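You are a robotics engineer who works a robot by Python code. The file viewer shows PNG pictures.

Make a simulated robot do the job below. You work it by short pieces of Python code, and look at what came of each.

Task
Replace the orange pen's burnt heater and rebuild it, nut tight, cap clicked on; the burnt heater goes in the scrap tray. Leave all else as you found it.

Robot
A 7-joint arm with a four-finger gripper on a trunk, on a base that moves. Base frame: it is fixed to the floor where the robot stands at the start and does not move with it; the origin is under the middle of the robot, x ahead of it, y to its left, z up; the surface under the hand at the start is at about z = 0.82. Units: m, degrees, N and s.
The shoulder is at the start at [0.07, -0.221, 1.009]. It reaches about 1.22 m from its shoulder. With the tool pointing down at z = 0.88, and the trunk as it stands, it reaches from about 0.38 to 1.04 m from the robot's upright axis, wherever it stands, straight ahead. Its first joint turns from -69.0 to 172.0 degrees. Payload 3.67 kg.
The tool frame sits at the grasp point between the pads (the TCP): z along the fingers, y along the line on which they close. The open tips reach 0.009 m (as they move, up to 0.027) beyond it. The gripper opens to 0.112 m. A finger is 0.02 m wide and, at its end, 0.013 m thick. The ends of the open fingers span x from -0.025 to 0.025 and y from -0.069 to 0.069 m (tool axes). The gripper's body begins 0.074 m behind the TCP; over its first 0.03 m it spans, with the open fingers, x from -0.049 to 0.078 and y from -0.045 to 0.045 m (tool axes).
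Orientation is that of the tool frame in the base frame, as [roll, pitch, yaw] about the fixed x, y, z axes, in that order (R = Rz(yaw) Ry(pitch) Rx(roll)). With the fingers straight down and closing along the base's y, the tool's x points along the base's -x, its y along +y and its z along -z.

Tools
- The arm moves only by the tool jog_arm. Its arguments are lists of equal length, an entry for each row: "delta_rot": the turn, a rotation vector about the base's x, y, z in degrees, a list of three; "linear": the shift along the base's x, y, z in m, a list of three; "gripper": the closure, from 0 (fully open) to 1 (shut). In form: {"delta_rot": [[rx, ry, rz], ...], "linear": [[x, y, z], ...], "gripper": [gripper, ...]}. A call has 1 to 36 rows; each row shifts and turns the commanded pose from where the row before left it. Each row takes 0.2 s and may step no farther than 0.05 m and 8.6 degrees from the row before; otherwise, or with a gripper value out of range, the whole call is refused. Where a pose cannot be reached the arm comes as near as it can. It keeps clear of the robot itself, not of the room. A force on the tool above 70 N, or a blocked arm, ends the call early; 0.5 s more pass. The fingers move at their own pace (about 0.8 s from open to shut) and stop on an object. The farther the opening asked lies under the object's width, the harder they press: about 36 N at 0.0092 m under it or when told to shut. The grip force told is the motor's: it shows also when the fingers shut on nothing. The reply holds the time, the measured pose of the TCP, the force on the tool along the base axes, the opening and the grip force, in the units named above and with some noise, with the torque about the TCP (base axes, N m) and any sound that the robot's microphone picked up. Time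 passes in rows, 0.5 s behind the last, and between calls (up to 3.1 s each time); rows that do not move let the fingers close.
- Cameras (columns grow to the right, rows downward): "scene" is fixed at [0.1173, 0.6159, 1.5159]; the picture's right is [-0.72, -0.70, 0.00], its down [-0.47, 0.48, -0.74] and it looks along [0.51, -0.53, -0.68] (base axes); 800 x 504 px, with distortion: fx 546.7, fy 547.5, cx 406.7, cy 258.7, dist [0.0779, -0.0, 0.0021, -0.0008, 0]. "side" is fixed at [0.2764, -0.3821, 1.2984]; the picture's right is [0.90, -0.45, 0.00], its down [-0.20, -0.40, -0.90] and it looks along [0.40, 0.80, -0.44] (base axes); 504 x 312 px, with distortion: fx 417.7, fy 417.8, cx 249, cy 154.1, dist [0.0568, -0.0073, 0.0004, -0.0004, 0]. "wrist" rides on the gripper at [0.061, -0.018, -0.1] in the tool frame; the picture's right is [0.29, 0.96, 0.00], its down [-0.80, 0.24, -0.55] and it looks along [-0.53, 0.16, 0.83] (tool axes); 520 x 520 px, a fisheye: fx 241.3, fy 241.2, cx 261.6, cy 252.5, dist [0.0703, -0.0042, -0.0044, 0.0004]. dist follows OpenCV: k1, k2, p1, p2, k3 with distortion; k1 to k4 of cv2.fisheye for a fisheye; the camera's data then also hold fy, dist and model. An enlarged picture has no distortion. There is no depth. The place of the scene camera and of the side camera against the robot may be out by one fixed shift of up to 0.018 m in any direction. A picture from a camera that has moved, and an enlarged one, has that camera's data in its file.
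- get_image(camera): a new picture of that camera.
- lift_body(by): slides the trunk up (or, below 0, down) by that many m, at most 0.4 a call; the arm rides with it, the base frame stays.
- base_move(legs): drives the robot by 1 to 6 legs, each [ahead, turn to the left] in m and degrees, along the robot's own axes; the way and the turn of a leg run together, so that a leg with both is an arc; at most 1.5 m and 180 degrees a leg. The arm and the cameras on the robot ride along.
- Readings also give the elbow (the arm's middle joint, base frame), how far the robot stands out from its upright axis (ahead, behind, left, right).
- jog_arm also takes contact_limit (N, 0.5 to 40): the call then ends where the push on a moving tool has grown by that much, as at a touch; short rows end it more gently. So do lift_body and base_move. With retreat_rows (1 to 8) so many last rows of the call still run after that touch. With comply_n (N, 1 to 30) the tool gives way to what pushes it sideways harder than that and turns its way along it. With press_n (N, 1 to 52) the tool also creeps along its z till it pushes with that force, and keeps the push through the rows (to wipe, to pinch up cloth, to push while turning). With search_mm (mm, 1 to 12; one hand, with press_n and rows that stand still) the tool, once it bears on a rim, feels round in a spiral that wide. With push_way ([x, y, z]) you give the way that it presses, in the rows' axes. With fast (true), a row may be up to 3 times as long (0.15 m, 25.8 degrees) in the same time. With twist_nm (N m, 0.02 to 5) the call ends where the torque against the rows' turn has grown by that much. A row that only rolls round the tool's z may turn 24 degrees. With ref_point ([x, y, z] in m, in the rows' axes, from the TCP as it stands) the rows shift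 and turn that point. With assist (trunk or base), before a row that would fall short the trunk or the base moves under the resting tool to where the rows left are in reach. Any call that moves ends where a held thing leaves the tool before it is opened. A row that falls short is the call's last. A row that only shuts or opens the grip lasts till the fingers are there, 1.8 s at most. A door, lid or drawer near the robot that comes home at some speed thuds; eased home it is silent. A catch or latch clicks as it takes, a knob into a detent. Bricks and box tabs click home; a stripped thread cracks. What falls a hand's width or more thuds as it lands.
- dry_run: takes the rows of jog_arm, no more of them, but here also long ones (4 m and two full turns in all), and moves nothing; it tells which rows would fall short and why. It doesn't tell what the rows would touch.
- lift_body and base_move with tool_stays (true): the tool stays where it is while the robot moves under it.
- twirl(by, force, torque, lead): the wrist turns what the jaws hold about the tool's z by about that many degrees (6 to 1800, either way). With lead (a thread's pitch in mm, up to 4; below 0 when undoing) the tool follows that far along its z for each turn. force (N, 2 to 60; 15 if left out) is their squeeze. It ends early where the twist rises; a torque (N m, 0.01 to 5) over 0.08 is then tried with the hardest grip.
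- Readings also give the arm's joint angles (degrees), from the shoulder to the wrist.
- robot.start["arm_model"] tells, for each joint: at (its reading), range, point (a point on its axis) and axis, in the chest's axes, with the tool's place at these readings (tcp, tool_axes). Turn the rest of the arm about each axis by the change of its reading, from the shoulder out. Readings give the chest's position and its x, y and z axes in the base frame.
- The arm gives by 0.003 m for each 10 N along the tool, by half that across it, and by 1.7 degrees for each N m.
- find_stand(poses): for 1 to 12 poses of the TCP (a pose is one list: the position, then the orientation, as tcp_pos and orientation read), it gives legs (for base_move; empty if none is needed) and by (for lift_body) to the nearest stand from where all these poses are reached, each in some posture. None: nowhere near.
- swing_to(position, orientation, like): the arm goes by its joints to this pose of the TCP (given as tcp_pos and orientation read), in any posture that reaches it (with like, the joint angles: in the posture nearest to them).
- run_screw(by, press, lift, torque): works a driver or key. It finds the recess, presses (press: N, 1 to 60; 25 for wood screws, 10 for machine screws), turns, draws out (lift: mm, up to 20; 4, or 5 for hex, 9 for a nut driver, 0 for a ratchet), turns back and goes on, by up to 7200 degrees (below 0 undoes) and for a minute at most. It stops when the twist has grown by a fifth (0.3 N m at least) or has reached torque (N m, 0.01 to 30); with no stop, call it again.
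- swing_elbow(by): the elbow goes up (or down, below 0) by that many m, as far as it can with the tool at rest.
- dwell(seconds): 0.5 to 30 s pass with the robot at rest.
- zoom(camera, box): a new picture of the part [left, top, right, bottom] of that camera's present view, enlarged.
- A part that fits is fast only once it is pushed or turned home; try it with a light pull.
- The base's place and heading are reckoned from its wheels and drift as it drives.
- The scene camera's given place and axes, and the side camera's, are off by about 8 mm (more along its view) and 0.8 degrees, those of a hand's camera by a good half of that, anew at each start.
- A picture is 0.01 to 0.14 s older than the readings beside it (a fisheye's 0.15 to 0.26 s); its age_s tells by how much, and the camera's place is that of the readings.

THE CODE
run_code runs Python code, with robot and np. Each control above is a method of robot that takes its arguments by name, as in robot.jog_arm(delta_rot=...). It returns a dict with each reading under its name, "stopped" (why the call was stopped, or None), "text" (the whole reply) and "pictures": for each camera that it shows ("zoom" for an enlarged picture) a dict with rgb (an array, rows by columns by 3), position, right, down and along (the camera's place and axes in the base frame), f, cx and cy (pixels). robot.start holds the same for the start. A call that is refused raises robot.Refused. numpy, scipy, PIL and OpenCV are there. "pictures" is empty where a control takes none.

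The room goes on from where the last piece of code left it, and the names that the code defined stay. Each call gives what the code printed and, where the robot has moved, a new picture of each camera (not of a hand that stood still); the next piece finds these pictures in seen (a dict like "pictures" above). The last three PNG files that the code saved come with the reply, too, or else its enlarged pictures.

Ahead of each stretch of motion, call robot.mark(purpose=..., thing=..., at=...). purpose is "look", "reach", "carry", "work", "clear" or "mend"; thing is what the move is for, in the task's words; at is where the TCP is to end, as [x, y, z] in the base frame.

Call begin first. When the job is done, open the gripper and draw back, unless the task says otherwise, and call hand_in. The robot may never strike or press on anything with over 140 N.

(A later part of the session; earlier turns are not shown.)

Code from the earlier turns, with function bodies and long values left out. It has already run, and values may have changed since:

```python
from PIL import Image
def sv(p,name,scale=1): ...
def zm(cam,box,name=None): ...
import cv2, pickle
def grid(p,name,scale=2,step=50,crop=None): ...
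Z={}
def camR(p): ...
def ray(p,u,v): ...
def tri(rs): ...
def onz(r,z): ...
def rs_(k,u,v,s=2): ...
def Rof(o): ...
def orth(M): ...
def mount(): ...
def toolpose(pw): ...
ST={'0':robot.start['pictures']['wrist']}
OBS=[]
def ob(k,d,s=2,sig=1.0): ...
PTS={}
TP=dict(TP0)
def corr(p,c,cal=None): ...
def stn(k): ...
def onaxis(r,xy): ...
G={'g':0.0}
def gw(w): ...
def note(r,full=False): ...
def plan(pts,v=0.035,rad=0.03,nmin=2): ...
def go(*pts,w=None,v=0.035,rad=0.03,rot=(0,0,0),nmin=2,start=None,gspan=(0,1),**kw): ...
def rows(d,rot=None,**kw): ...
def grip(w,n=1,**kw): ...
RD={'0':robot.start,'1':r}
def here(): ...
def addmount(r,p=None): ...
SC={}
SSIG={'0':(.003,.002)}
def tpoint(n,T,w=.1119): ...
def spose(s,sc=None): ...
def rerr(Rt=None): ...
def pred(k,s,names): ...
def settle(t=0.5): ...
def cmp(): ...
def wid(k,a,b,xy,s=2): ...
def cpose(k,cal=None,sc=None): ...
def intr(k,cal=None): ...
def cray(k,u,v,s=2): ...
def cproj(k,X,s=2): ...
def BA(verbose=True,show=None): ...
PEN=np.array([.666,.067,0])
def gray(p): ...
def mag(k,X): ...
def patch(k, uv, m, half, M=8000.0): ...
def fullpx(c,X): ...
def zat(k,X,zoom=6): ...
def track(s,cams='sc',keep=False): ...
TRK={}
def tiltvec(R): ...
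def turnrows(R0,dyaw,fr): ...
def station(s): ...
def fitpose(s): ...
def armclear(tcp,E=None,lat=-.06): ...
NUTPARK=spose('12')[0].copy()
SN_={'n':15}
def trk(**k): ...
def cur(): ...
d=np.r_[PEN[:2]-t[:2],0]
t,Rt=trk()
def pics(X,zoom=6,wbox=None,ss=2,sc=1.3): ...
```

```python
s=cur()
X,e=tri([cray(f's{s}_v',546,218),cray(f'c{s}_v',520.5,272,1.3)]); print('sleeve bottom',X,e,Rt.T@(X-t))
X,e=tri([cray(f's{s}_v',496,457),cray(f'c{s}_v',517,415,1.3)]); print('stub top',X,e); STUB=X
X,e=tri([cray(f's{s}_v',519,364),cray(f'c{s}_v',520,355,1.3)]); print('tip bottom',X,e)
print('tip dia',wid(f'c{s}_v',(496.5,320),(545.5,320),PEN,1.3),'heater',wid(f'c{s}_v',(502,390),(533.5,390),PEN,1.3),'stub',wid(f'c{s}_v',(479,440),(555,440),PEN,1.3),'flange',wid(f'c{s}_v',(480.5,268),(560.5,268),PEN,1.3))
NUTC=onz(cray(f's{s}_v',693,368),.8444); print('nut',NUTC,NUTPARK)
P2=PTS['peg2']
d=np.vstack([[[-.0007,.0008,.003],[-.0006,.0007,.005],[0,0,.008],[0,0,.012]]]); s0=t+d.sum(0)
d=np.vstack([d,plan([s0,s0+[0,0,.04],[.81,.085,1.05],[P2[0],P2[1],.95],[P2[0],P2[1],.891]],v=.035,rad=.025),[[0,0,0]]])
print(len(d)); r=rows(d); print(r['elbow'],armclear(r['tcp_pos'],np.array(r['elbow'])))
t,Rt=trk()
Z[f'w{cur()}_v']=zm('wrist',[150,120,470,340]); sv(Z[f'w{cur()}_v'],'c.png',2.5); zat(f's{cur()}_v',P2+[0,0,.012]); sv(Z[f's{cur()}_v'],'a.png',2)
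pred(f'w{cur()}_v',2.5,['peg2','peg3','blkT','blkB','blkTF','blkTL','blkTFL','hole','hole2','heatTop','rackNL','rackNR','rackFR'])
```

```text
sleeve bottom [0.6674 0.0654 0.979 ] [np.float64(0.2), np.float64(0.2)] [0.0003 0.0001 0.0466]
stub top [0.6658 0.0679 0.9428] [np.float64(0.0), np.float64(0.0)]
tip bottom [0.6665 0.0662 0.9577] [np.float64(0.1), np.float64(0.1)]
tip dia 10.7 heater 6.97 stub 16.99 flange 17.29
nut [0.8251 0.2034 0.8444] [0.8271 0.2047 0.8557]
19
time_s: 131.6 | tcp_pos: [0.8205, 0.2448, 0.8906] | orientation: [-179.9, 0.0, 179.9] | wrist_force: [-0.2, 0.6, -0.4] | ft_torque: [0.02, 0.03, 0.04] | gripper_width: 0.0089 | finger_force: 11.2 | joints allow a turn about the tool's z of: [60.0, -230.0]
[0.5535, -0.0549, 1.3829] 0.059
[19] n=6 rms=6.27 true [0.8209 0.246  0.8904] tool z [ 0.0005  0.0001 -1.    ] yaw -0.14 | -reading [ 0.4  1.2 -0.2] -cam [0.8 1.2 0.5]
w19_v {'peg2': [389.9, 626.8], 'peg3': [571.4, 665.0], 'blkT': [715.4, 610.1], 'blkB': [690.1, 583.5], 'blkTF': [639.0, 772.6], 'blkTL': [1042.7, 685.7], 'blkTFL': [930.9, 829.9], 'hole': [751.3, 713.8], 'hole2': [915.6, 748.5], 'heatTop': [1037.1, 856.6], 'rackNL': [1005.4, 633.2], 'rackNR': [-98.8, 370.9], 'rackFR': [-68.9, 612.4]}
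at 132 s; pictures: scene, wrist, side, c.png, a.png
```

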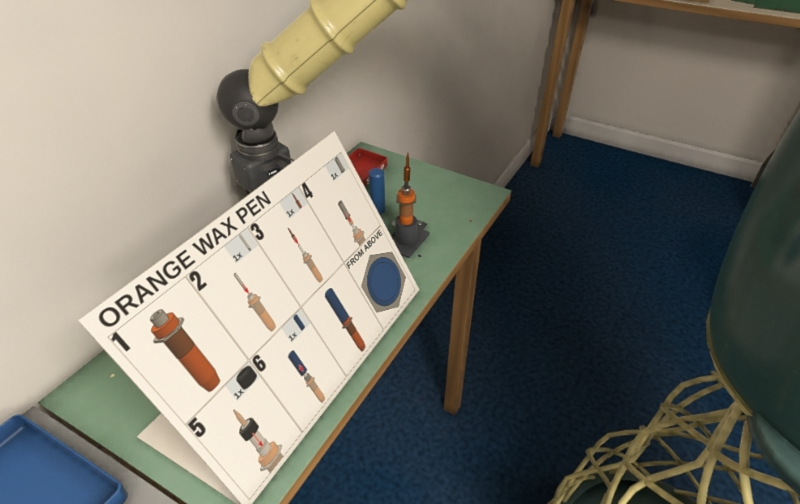

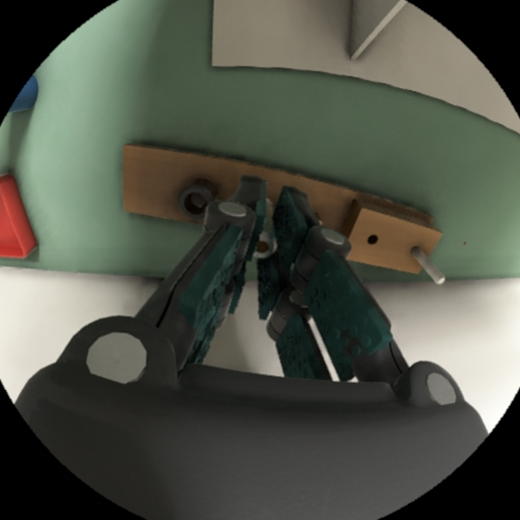

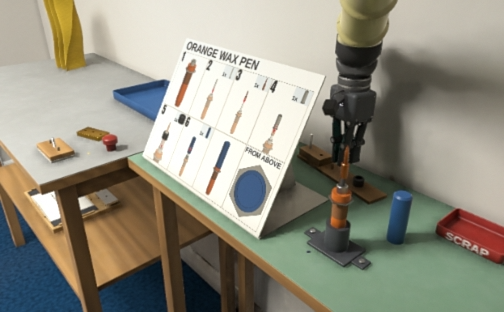

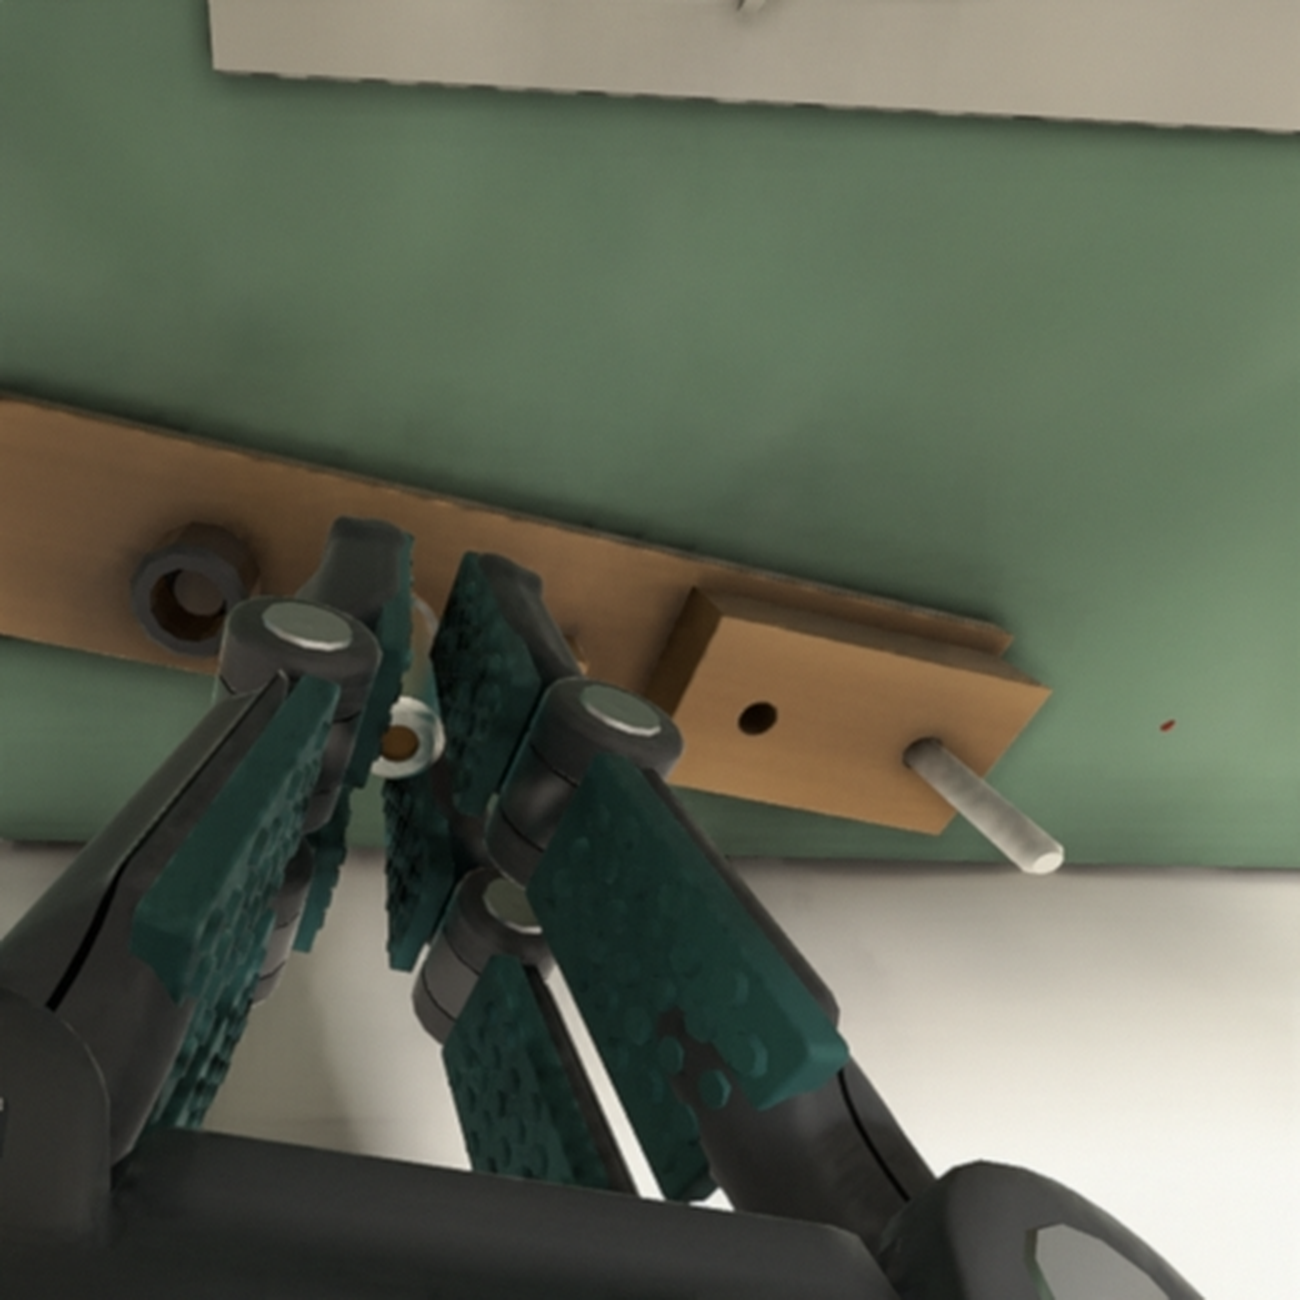

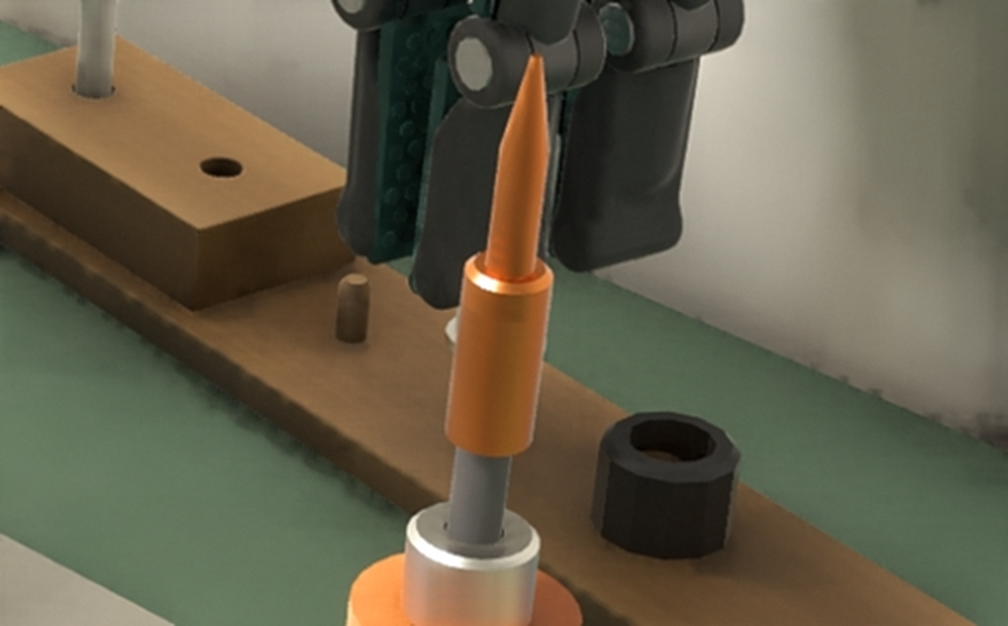

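```python
_fit0=fitpose
def fitpose(s):
    for it in range(3):
        import io,contextlib
        with contextlib.redirect_stdout(io.StringIO()): t,Rt=_fit0(s)
        e=[np.linalg.norm(cproj(k,t+Rt@tpoint(n,TP),1)-.5-[u,v]) for k,n,u,v,_ in TRK.get(s,[])]
        if e and max(e)>2: TRK[s].pop(int(np.argmax(e)))
        else: break
    return _fit0(s)
fitpose(cur())
s=cur()
ob(f'w{s}_v',{'blkT':(721,613),'blkB':(695,587),'blkTL':(1051,690),'blkTFL':(937,835),'hole':(757.5,718),'heatTop':(1047,861.5),'foot':(214,68)},s=2.5)
t,Rt=fitpose(s); print('sleeve bottom - peg',(t+Rt@[.0002,0,.0466]-P2)*1000)
Z[f'w{s}_L']=zm('wrist',[110,120,240,250]); sv(Z[f'w{s}_L'],'c.png',2); pred(f'w{s}_L',2,['rackNR','rackFR','peg1'])
```

```text
[19] n=5 rms=0.39 true [0.8211 0.2457 0.8903] tool z [ 0.0004 -0.0008 -1.    ] yaw -0.29 | -reading [ 0.6  0.9 -0.3] -cam [0.9 1.  0.3]
[19] n=12 rms=0.89 true [0.821  0.2453 0.8903] tool z [-0.0008 -0.0034 -1.    ] yaw -0.32 | -reading [ 0.5  0.5 -0.3] -cam [0.8 0.6 0.3]
sleeve bottom - peg [-1.6195 -0.0399  5.269 ]
w19_L {'rackNR': [169.2, 249.7], 'rackFR': [229.6, 742.8], 'peg1': [773.0, 688.2]}
at 132 s; pictures: c.png
```

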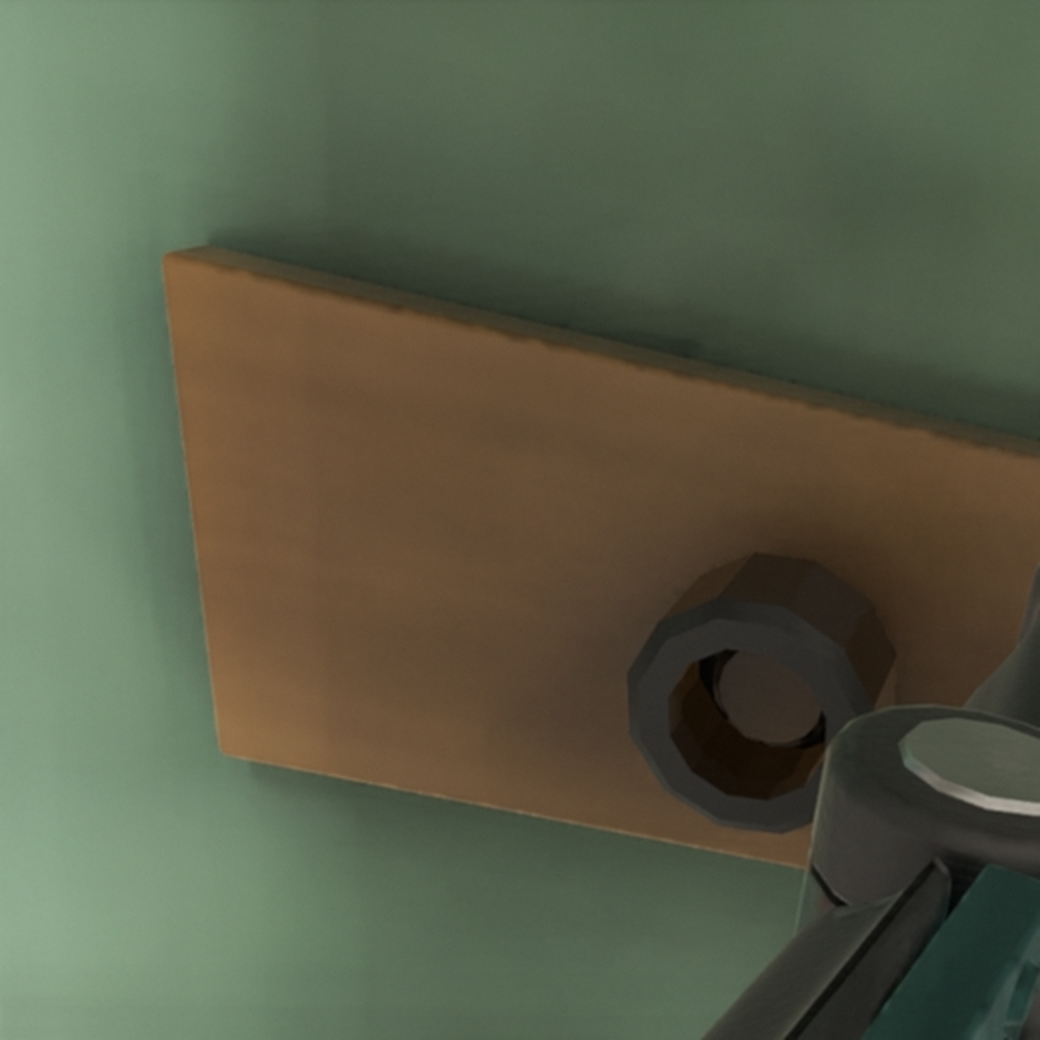

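```python
ob(f'w{s}_L',{'rackNR':(165,257),'rackFR':(221,752),'peg1':(771,692)}); OBS.extend(TRK[s])
BA(verbose=False); PEN[:2]=PTS['point'][:2]; P2=PTS['peg2']; print({n:PTS[n] for n in ('point','peg1','peg2','peg3','heatTop','blkB')})
t,Rt=spose(s); e=t+Rt@[.0002,0,.0466]-P2; print(e*1000)
NUTC=onz(cray(f'w{s}_L',748,723),PTS['blkB'][2]+.018); print('nut',NUTC)
def blank(): Image.new('RGB',(8,8)).save('a.png')
d=-e+[0,0,.0012]
r=rows([d*.6,d*.4,[0,0,0]]); t,Rt=trk(); print((t+Rt@[.0002,0,.0466]-P2)*1000); blank()
```

```text
{'point': array([0.6659, 0.0676, 1.0131]), 'peg1': array([0.8249, 0.2052, 0.8385]), 'peg2': array([0.8225, 0.2453, 0.8386]), 'peg3': array([0.8201, 0.2856, 0.8385]), 'heatTop': array([0.8154, 0.366 , 0.8818]), 'blkB': array([0.7992, 0.3074, 0.8267])}
[-2.0616 -0.0767  5.0815]
nut [0.8259 0.2045 0.8447]
time_s: 132.2 | tcp_pos: [0.8235, 0.2454, 0.8867] | orientation: [-179.9, -0.1, 179.9] | wrist_force: [0.1, -0.2, 0.1] | ft_torque: [0.03, 0.01, 0.03] | gripper_width: 0.0089 | finger_force: 11.4 | joints allow a turn about the tool's z of: [60.0, -230.0]
[20] n=5 rms=0.51 true [0.8238 0.2462 0.8863] tool z [-0.0008 -0.0004 -1.    ] yaw -0.19 | -reading [ 0.3  0.8 -0.4] -cam [ 0.1  0.9 -0.8]
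[1.0502 0.8821 1.0786]
at 132 s; pictures: scene, wrist, side, a.png
```

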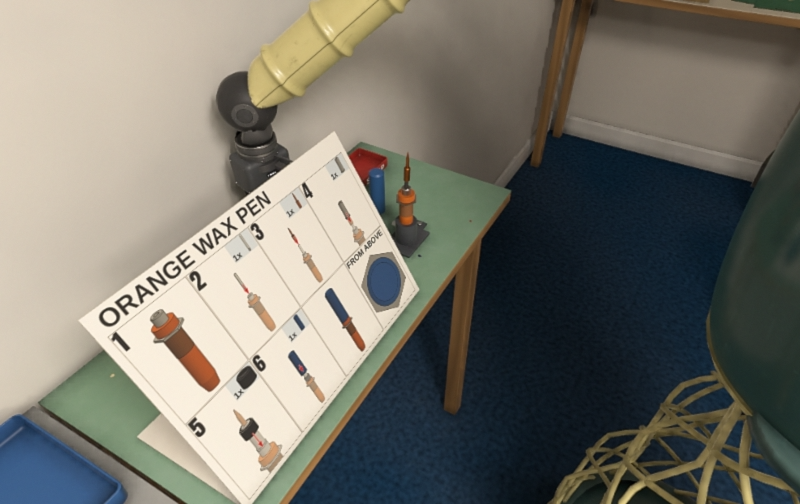

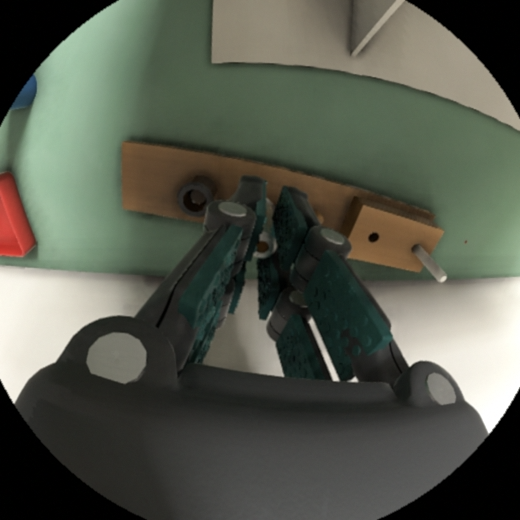

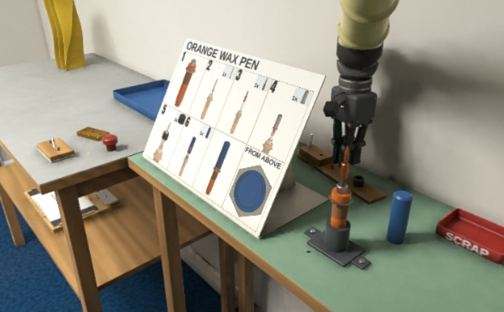

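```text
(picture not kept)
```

```python
def plane_patch(k,X,half,M=5000.):
    g=(np.arange(2*half+1)-half)/M; P=np.stack(np.meshgrid(g,g),-1); P=np.concatenate([P,np.zeros(P.shape[:2]+(1,))],-1)+X
    uv=(cproj(k,P,1)-.5).astype(np.float32); a=np.asarray(Z[k]['rgb'],np.float32)
    return cv2.remap(a,uv[...,0],uv[...,1],cv2.INTER_CUBIC,borderMode=cv2.BORDER_REPLICATE)
def wpx(s,X):
    Z[f'w{s}_tmp']=ST[s]; o,R=cpose(f'w{s}_tmp'); q=((np.atleast_2d(X)-o)@R).reshape(-1,1,3); p=ST[s]
    K=np.array([[p['f'],0,p['cx']],[0,p['fy'],p['cy']],[0,0,1]]); return cv2.fisheye.projectPoints(q,np.zeros(3),np.zeros(3),K,np.array(p['dist'],float))[0].reshape(-1,2)
def wat(k,X,half=44):
    u,v=np.clip(wpx(stn(k),X)[0],half,520-half); Z[k]=zm('wrist',[int(u-half),int(v-half),int(u+half),int(v+half)]); return Z[k]
def wtrack(s,refs,thr=.85):
    used=[]
    for kr,n,u,v,_ in [o for o in OBS if o[0] in refs and o[1] in PTS]:
        uv=wpx(s,PTS[n])[0]
        if np.hypot(*(uv-[261,252]))>235: continue
        k=f'w{s}_{n}'; wat(k,PTS[n]); Xr=onz(cray(kr,u+.5,v+.5,1),PTS[n][2])
        T=plane_patch(kr,Xr,28); P=plane_patch(k,PTS[n],28+20); C=cv2.matchTemplate(P,T,cv2.TM_CCOEFF_NORMED); _,mx,_,(x,y)=cv2.minMaxLoc(C)
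        if mx<thr or not(0<x<40 and 0<y<40): continue
        dx=.5*(C[y,x-1]-C[y,x+1])/(C[y,x-1]-2*C[y,x]+C[y,x+1]); dy=.5*(C[y-1,x]-C[y+1,x])/(C[y-1,x]-2*C[y,x]+C[y+1,x])
        ob(k,{n:cproj(k,PTS[n]+np.array([x+dx-20,y+dy-20,0])/5000.,1)},s=1); used.append(n)
    print(used); return fitpose(s)
t,Rt=wtrack(cur(),['w19_v','w19_L']); e=t+Rt@[.0002,0,.0466]-P2; print(e*1000)
r=rows([[-e[0]*.7,-e[1]*.7,-.0007]]+[[0,0,-.001]]*16,contact_limit=3)
t,Rt=trk(); t,Rt=wtrack(cur(),['w19_v','w19_L']); print((t+Rt@[.0002,0,.0466]-P2)*1000); blank()
```

```text
['blkT', 'blkB', 'blkTL', 'blkTFL', 'hole', 'heatTop', 'foot', 'rackNR', 'rackFR', 'peg1']
[20] n=12 rms=3.00 true [0.8227 0.2453 0.8887] tool z [ 0.0013  0.0034 -1.    ] yaw -0.27 | -reading [-0.8 -0.1  2. ] -cam [-1.   0.1  1.6]
[0.0454 0.2368 3.4578]
time_s: 135.9 | tcp_pos: [0.8235, 0.2452, 0.872] | orientation: [-179.9, 0.0, 179.9] | wrist_force: [0.0, 0.5, 0.5] | ft_torque: [-0.01, -0.02, -0.04] | gripper_width: 0.0089 | finger_force: 11.2 | joints allow a turn about the tool's z of: [60.0, -230.0] | stopped in row 16: the force on the tool changed by as much as was asked; the commanded pose now lies on the row's line, as far along as the tool got
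[21] n=5 rms=0.32 true [0.8243 0.2462 0.8726] tool z [ 0.0004 -0.0007 -1.    ] yaw -0.20 | -reading [0.8 1.  0.6] -cam [ 0.2  0.5 -0.8]
['blkT', 'blkB', 'blkTL', 'blkTFL', 'hole', 'foot', 'rackNR', 'rackFR', 'peg1']
[21] n=14 rms=2.05 true [0.8236 0.2461 0.8729] tool z [-0.0032 -0.0006 -1.    ] yaw -0.39 | -reading [0.1 0.9 0.9] -cam [-0.5  0.4 -0.5]
[  0.8022   0.7669 -12.3446]
at 136 s; pictures: scene, wrist, side, a.png
```

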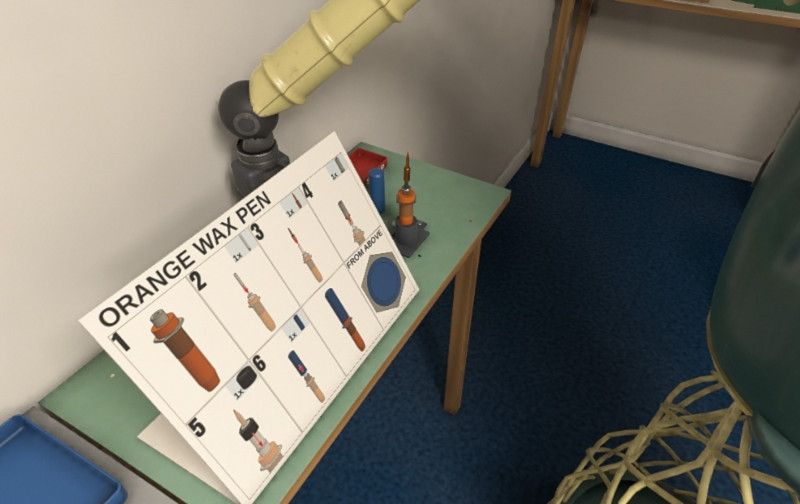

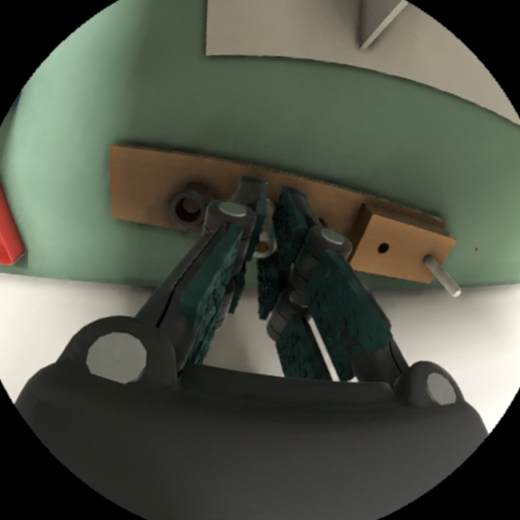

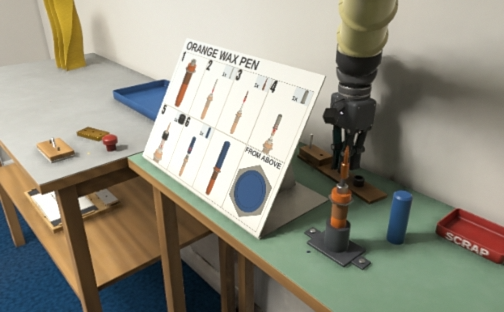

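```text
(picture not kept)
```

```python
OBS[:]=[o for o in OBS if not(o[0][0]=='w' and stn(o[0]) in('20','21'))]
robot.mark(purpose='clear',thing='sleeve',at=[.8235,.2455,.93])
r=grip(.022,n=2)
t,Rt=trk(); t,Rt=wtrack(cur(),['w19_v','w19_L']); s=cur()
print({o[1]:(cproj(o[0],PTS[o[1]],1)-.5-o[2:4]).round(1).tolist() for o in OBS if o[0][0]=='w' and stn(o[0])==s})
pics(PEN+[0,0,.975],wbox=[218,190,306,278],sc=2)
```

```text
time_s: 136.8 | tcp_pos: [0.8226, 0.245, 0.8734] | orientation: [-179.9, -0.1, 179.9] | wrist_force: [-0.5, -0.4, -0.3] | mean force: [-0.02, 0.06, 0.11] | ft_torque: [0.01, -0.01, 0.01] | gripper_width: 0.0225 | finger_force: 0.1 | joints allow a turn about the tool's z of: [60.0, -230.0]
[22] n=5 rms=0.33 true [0.8237 0.2455 0.8723] tool z [-0.0006 -0.0006 -1.    ] yaw -0.19 | -reading [ 1.1  0.5 -1.1] -cam [ 1.3  0.8 -0.5]
['blkT', 'blkB', 'blkTL', 'blkTFL', 'hole', 'foot', 'rackNR', 'rackFR']
[22] n=13 rms=2.14 true [0.8231 0.2453 0.8726] tool z [-0.0037 -0.001  -1.    ] yaw -0.38 | -reading [ 0.5  0.3 -0.8] -cam [ 0.7  0.6 -0.3]
{'blkT': [-0.5, 0.7], 'blkB': [2.6, 0.0], 'blkTL': [1.2, -0.8], 'blkTFL': [1.4, 1.4], 'hole': [0.8, 1.3], 'foot': [-1.3, 5.6], 'rackNR': [-3.7, -4.4], 'rackFR': [-3.2, -2.5]}
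at 137 s; pictures: scene, wrist, side, a.png, b.png, c.png
```

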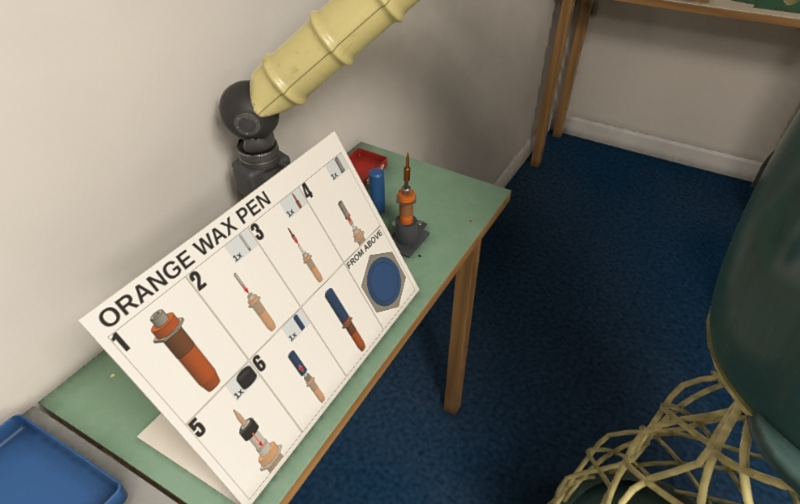

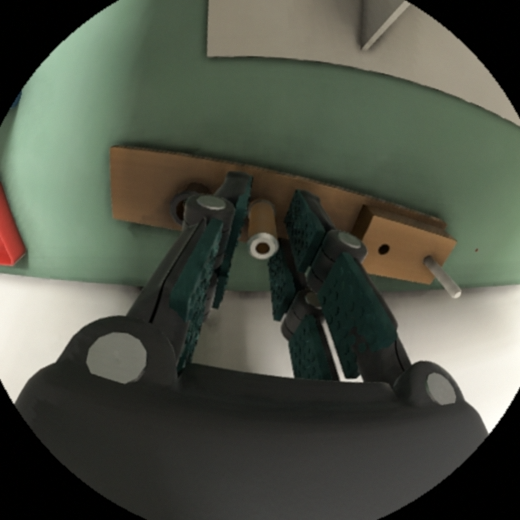

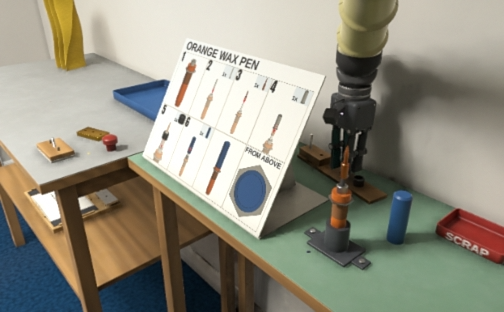

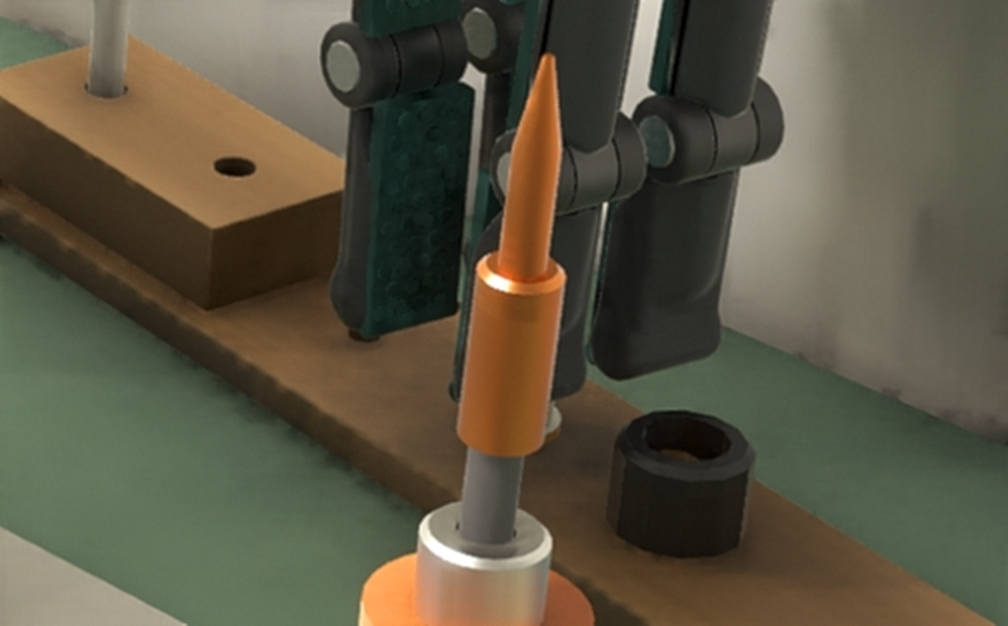

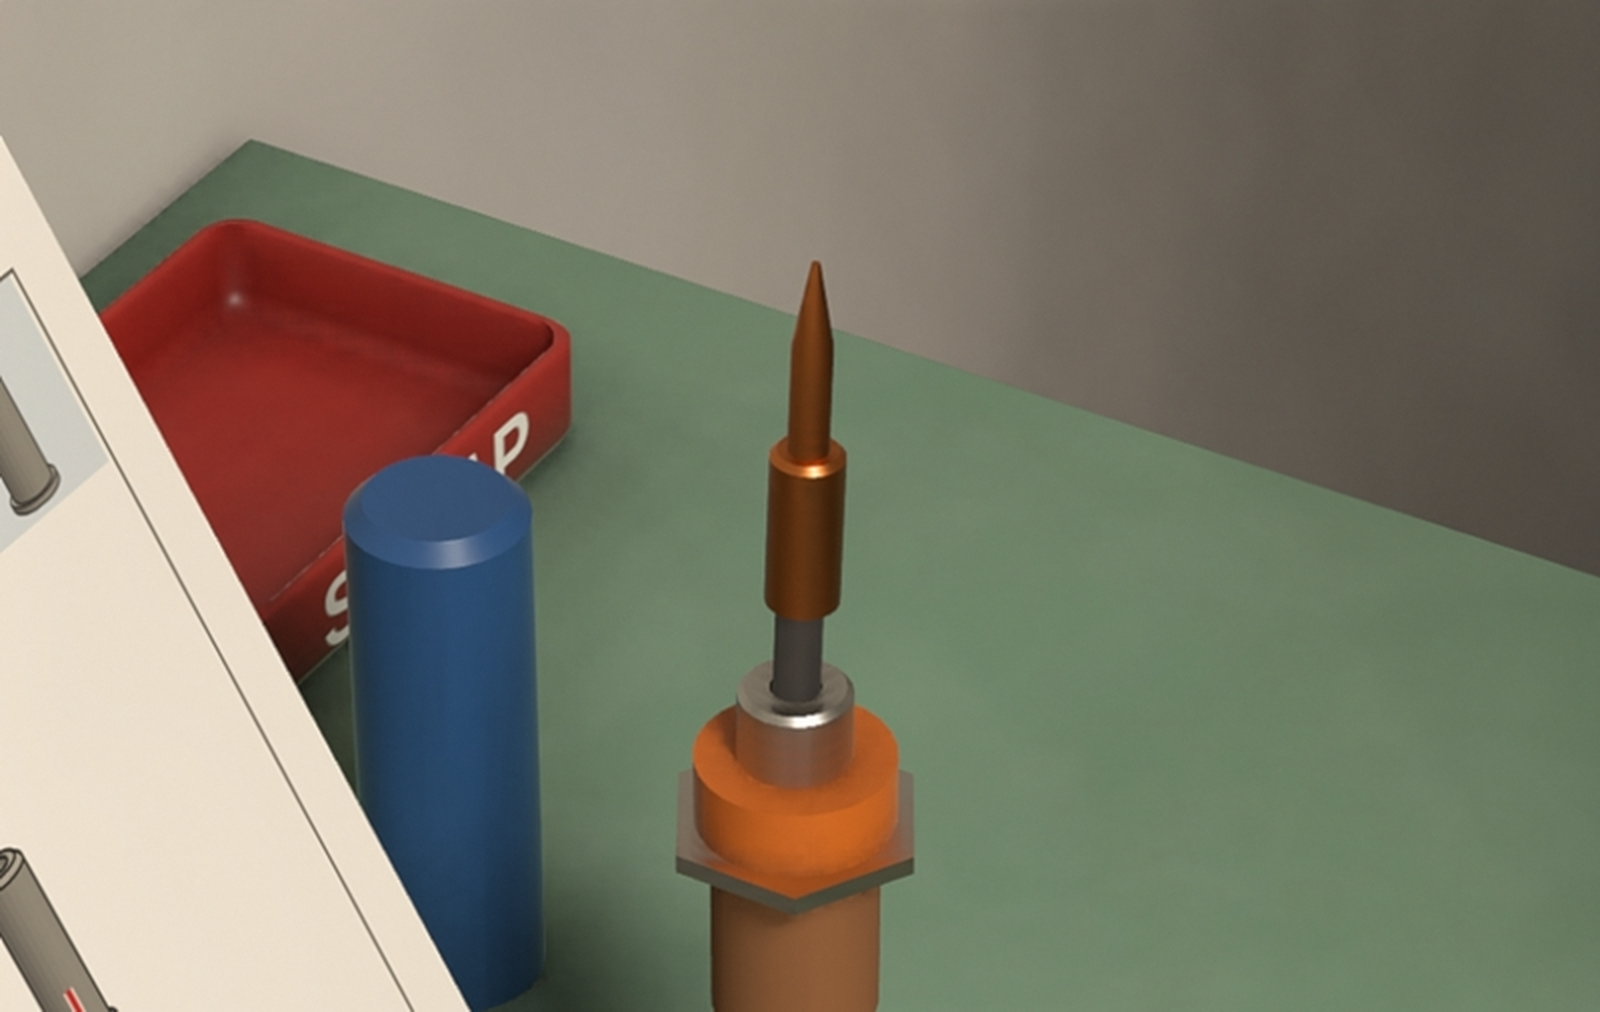

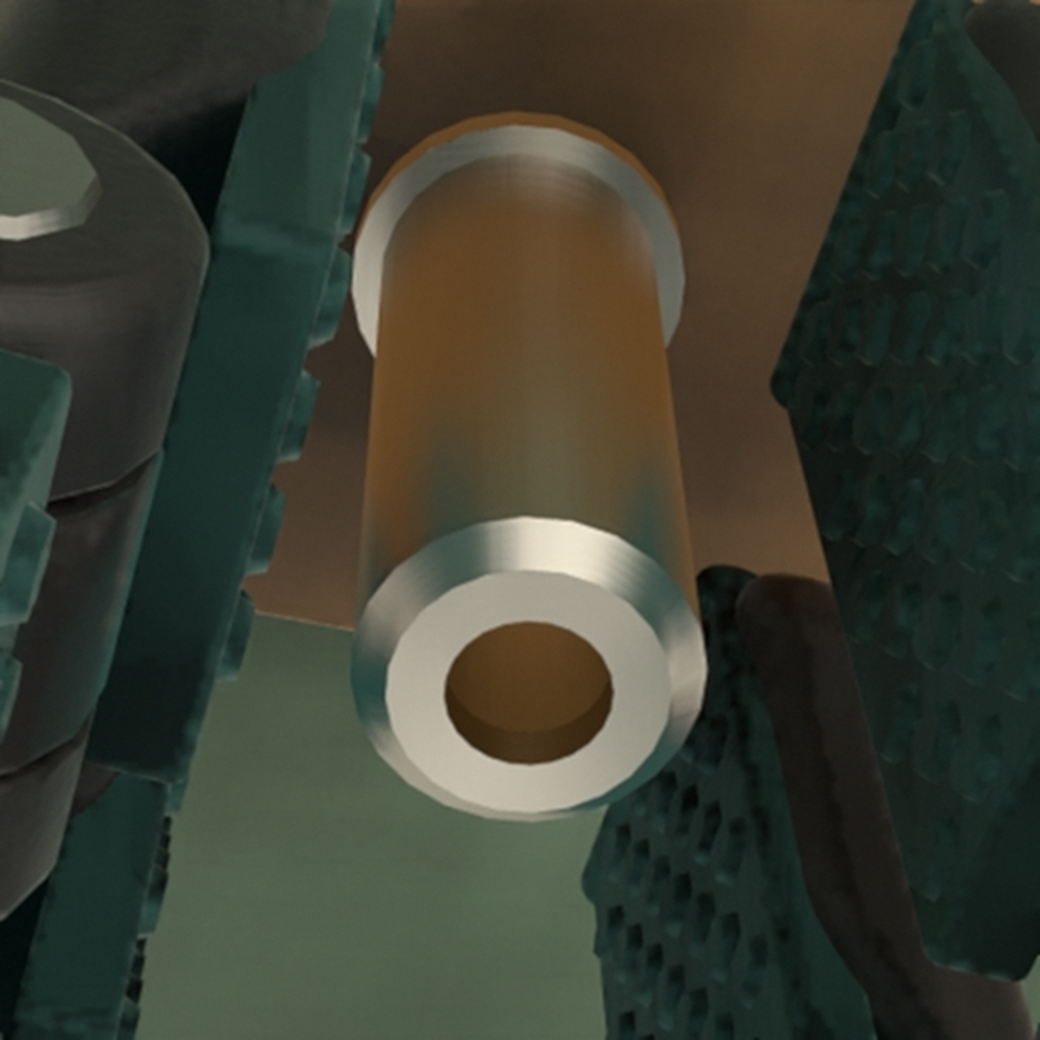

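```python
def t2(a,b,ss=2,sc=2,s=None):
    s=s or cur(); X,e=tri([cray(f's{s}_v',*a,ss),cray(f'c{s}_v',*b,sc)]); print(X,'gap',e[0]); return X
A=t2((549,54),(815.5,262)); B=t2((533,152),(812,345)); C=t2((522,268),(808,455)); D=t2((501,435),(802,598)); print('lean',(A-D)/np.linalg.norm(A-D),np.linalg.norm(A-D))
SLVC=onz(cray(f'w{s}_v',529,693),PTS['blkB'][2]+.0425); print('sleeve',SLVC,t)
SLVPARK=t.copy()
g=(B+C)/2; tgt=np.array([g[0]-.015,g[1],1.0115])
robot.mark(purpose='reach',thing='tip',at=tgt.tolist())
r=go(t+[0,0,.06],[.81,.085,1.03],[tgt[0],tgt[1],1.08],tgt,w=.020,v=.04,rad=.03,start=t,rot=(.1,0,.2))
robot.dwell(seconds=.5); t,Rt=trk(); print('shank in tool',Rt.T@(g-t)); blank()
```

```text
[0.6652 0.0648 1.0132] gap 0.1
[0.6651 0.0654 0.9997] gap 0.2
[0.6655 0.066  0.9823] gap 0.4
[0.6658 0.0666 0.9578] gap 0.1
lean [-0.0101 -0.0326  0.9994] 0.05546570305460813
sleeve [0.8236 0.2461 0.8692] [0.8231 0.2453 0.8726]
time_s: 140.0 | tcp_pos: [0.6497, 0.0646, 1.0136] | orientation: [179.7, 0.1, 179.9] | wrist_force: [0.1, 0.2, -0.4] | ft_torque: [-0.01, 0.01, -0.01] | gripper_width: 0.0191 | finger_force: 0.1 | joints allow a turn about the tool's z of: [90.0, -250.0]
[23] n=8 rms=0.63 true [0.6504 0.0656 1.0137] tool z [ 0.0028  0.0049 -1.    ] yaw -0.14 | -reading [0.7 1.  0.1] -cam [ 0.7 -0.4 -0.2]
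shank in tool [-0.0149  0.      0.0228]
at 140 s; pictures: scene, wrist, side, a.png
```

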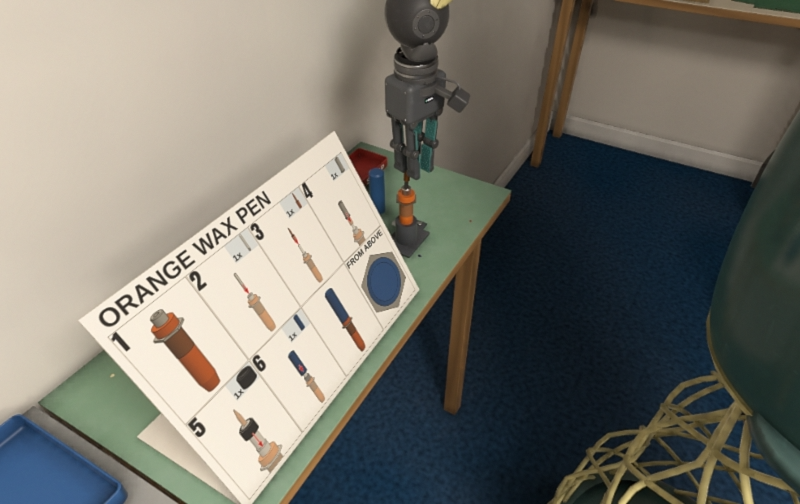

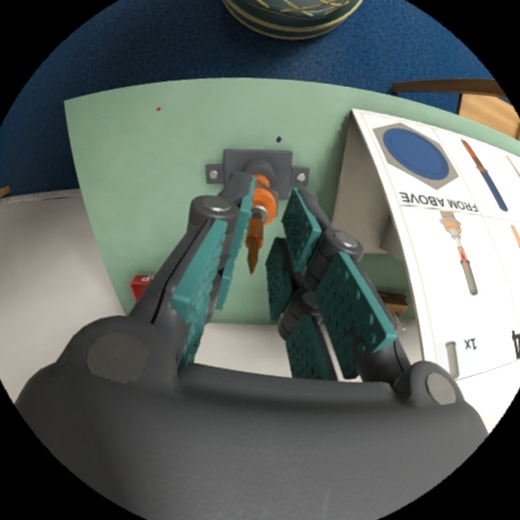

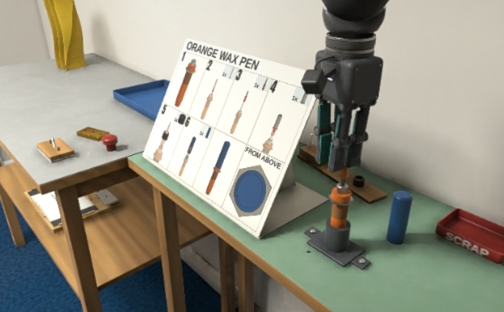

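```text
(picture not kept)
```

```python
G['g']=gw(.013); r=rows([[.0002,.0008,-.0012],[0,.0007,-.001]],rot=[[-.1,0,0],[-.1,0,0]])
r=grip(.001,n=2); t,Rt=trk(); TIPGRIP=t.copy()
robot.mark(purpose='carry',thing='tip',at=[.8051,.2856,.880])
r=go(t+[0,0,.032],v=.005,start=t); note(robot.dwell(seconds=.5)); t,Rt=trk()
pics(PEN+[0,0,.98],sc=2)
```

```text
time_s: 141.3 | tcp_pos: [0.6517, 0.0683, 1.0111] | orientation: [179.7, 0.1, 179.9] | wrist_force: [0.1, 0.5, 0.3] | ft_torque: [0.02, 0.02, 0.0] | gripper_width: 0.0131 | finger_force: 0.0 | joints allow a turn about the tool's z of: [90.0, -250.0]
time_s: 142.0 | tcp_pos: [0.652, 0.0678, 1.0106] | orientation: [179.9, -0.1, 179.9] | wrist_force: [0.0, -0.2, 0.1] | mean force: [-0.04, 0.05, -0.02] | ft_torque: [-0.01, 0.0, 0.03] | gripper_width: 0.0064 | finger_force: 34.4 | joints allow a turn about the tool's z of: [90.0, -250.0]
[24] n=8 rms=0.48 true [0.6513 0.0672 1.0101] tool z [-0.0011  0.0018 -1.    ] yaw -0.12 | -reading [-0.7 -0.6 -0.5] -cam [ 0.9  0.8 -0. ]
time_s: 144.1 | tcp_pos: [0.6509, 0.0654, 1.0414] | orientation: [179.9, -0.1, 179.9] | wrist_force: [-0.1, 0.3, -0.3] | ft_torque: [-0.02, -0.01, 0.0] | gripper_width: 0.0064 | finger_force: 34.5 | joints allow a turn about the tool's z of: [90.0, -250.0]
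time_s: 144.6 | tcp_pos: [0.6509, 0.0655, 1.0412] | orientation: [179.9, -0.1, 179.9] | wrist_force: [-0.3, 0.1, -0.2] | mean force: [0.12, -0.34, -0.11] | ft_torque: [0.0, 0.0, -0.01] | gripper_width: 0.0064 | finger_force: 35.2
[25] n=8 rms=0.66 true [0.651  0.0656 1.0414] tool z [-0.0016  0.0016 -1.    ] yaw -0.20 | -reading [0.1 0.1 0.2] -cam [1.3 1.  0.9]
at 145 s; pictures: scene, wrist, side, a.png, b.png
```

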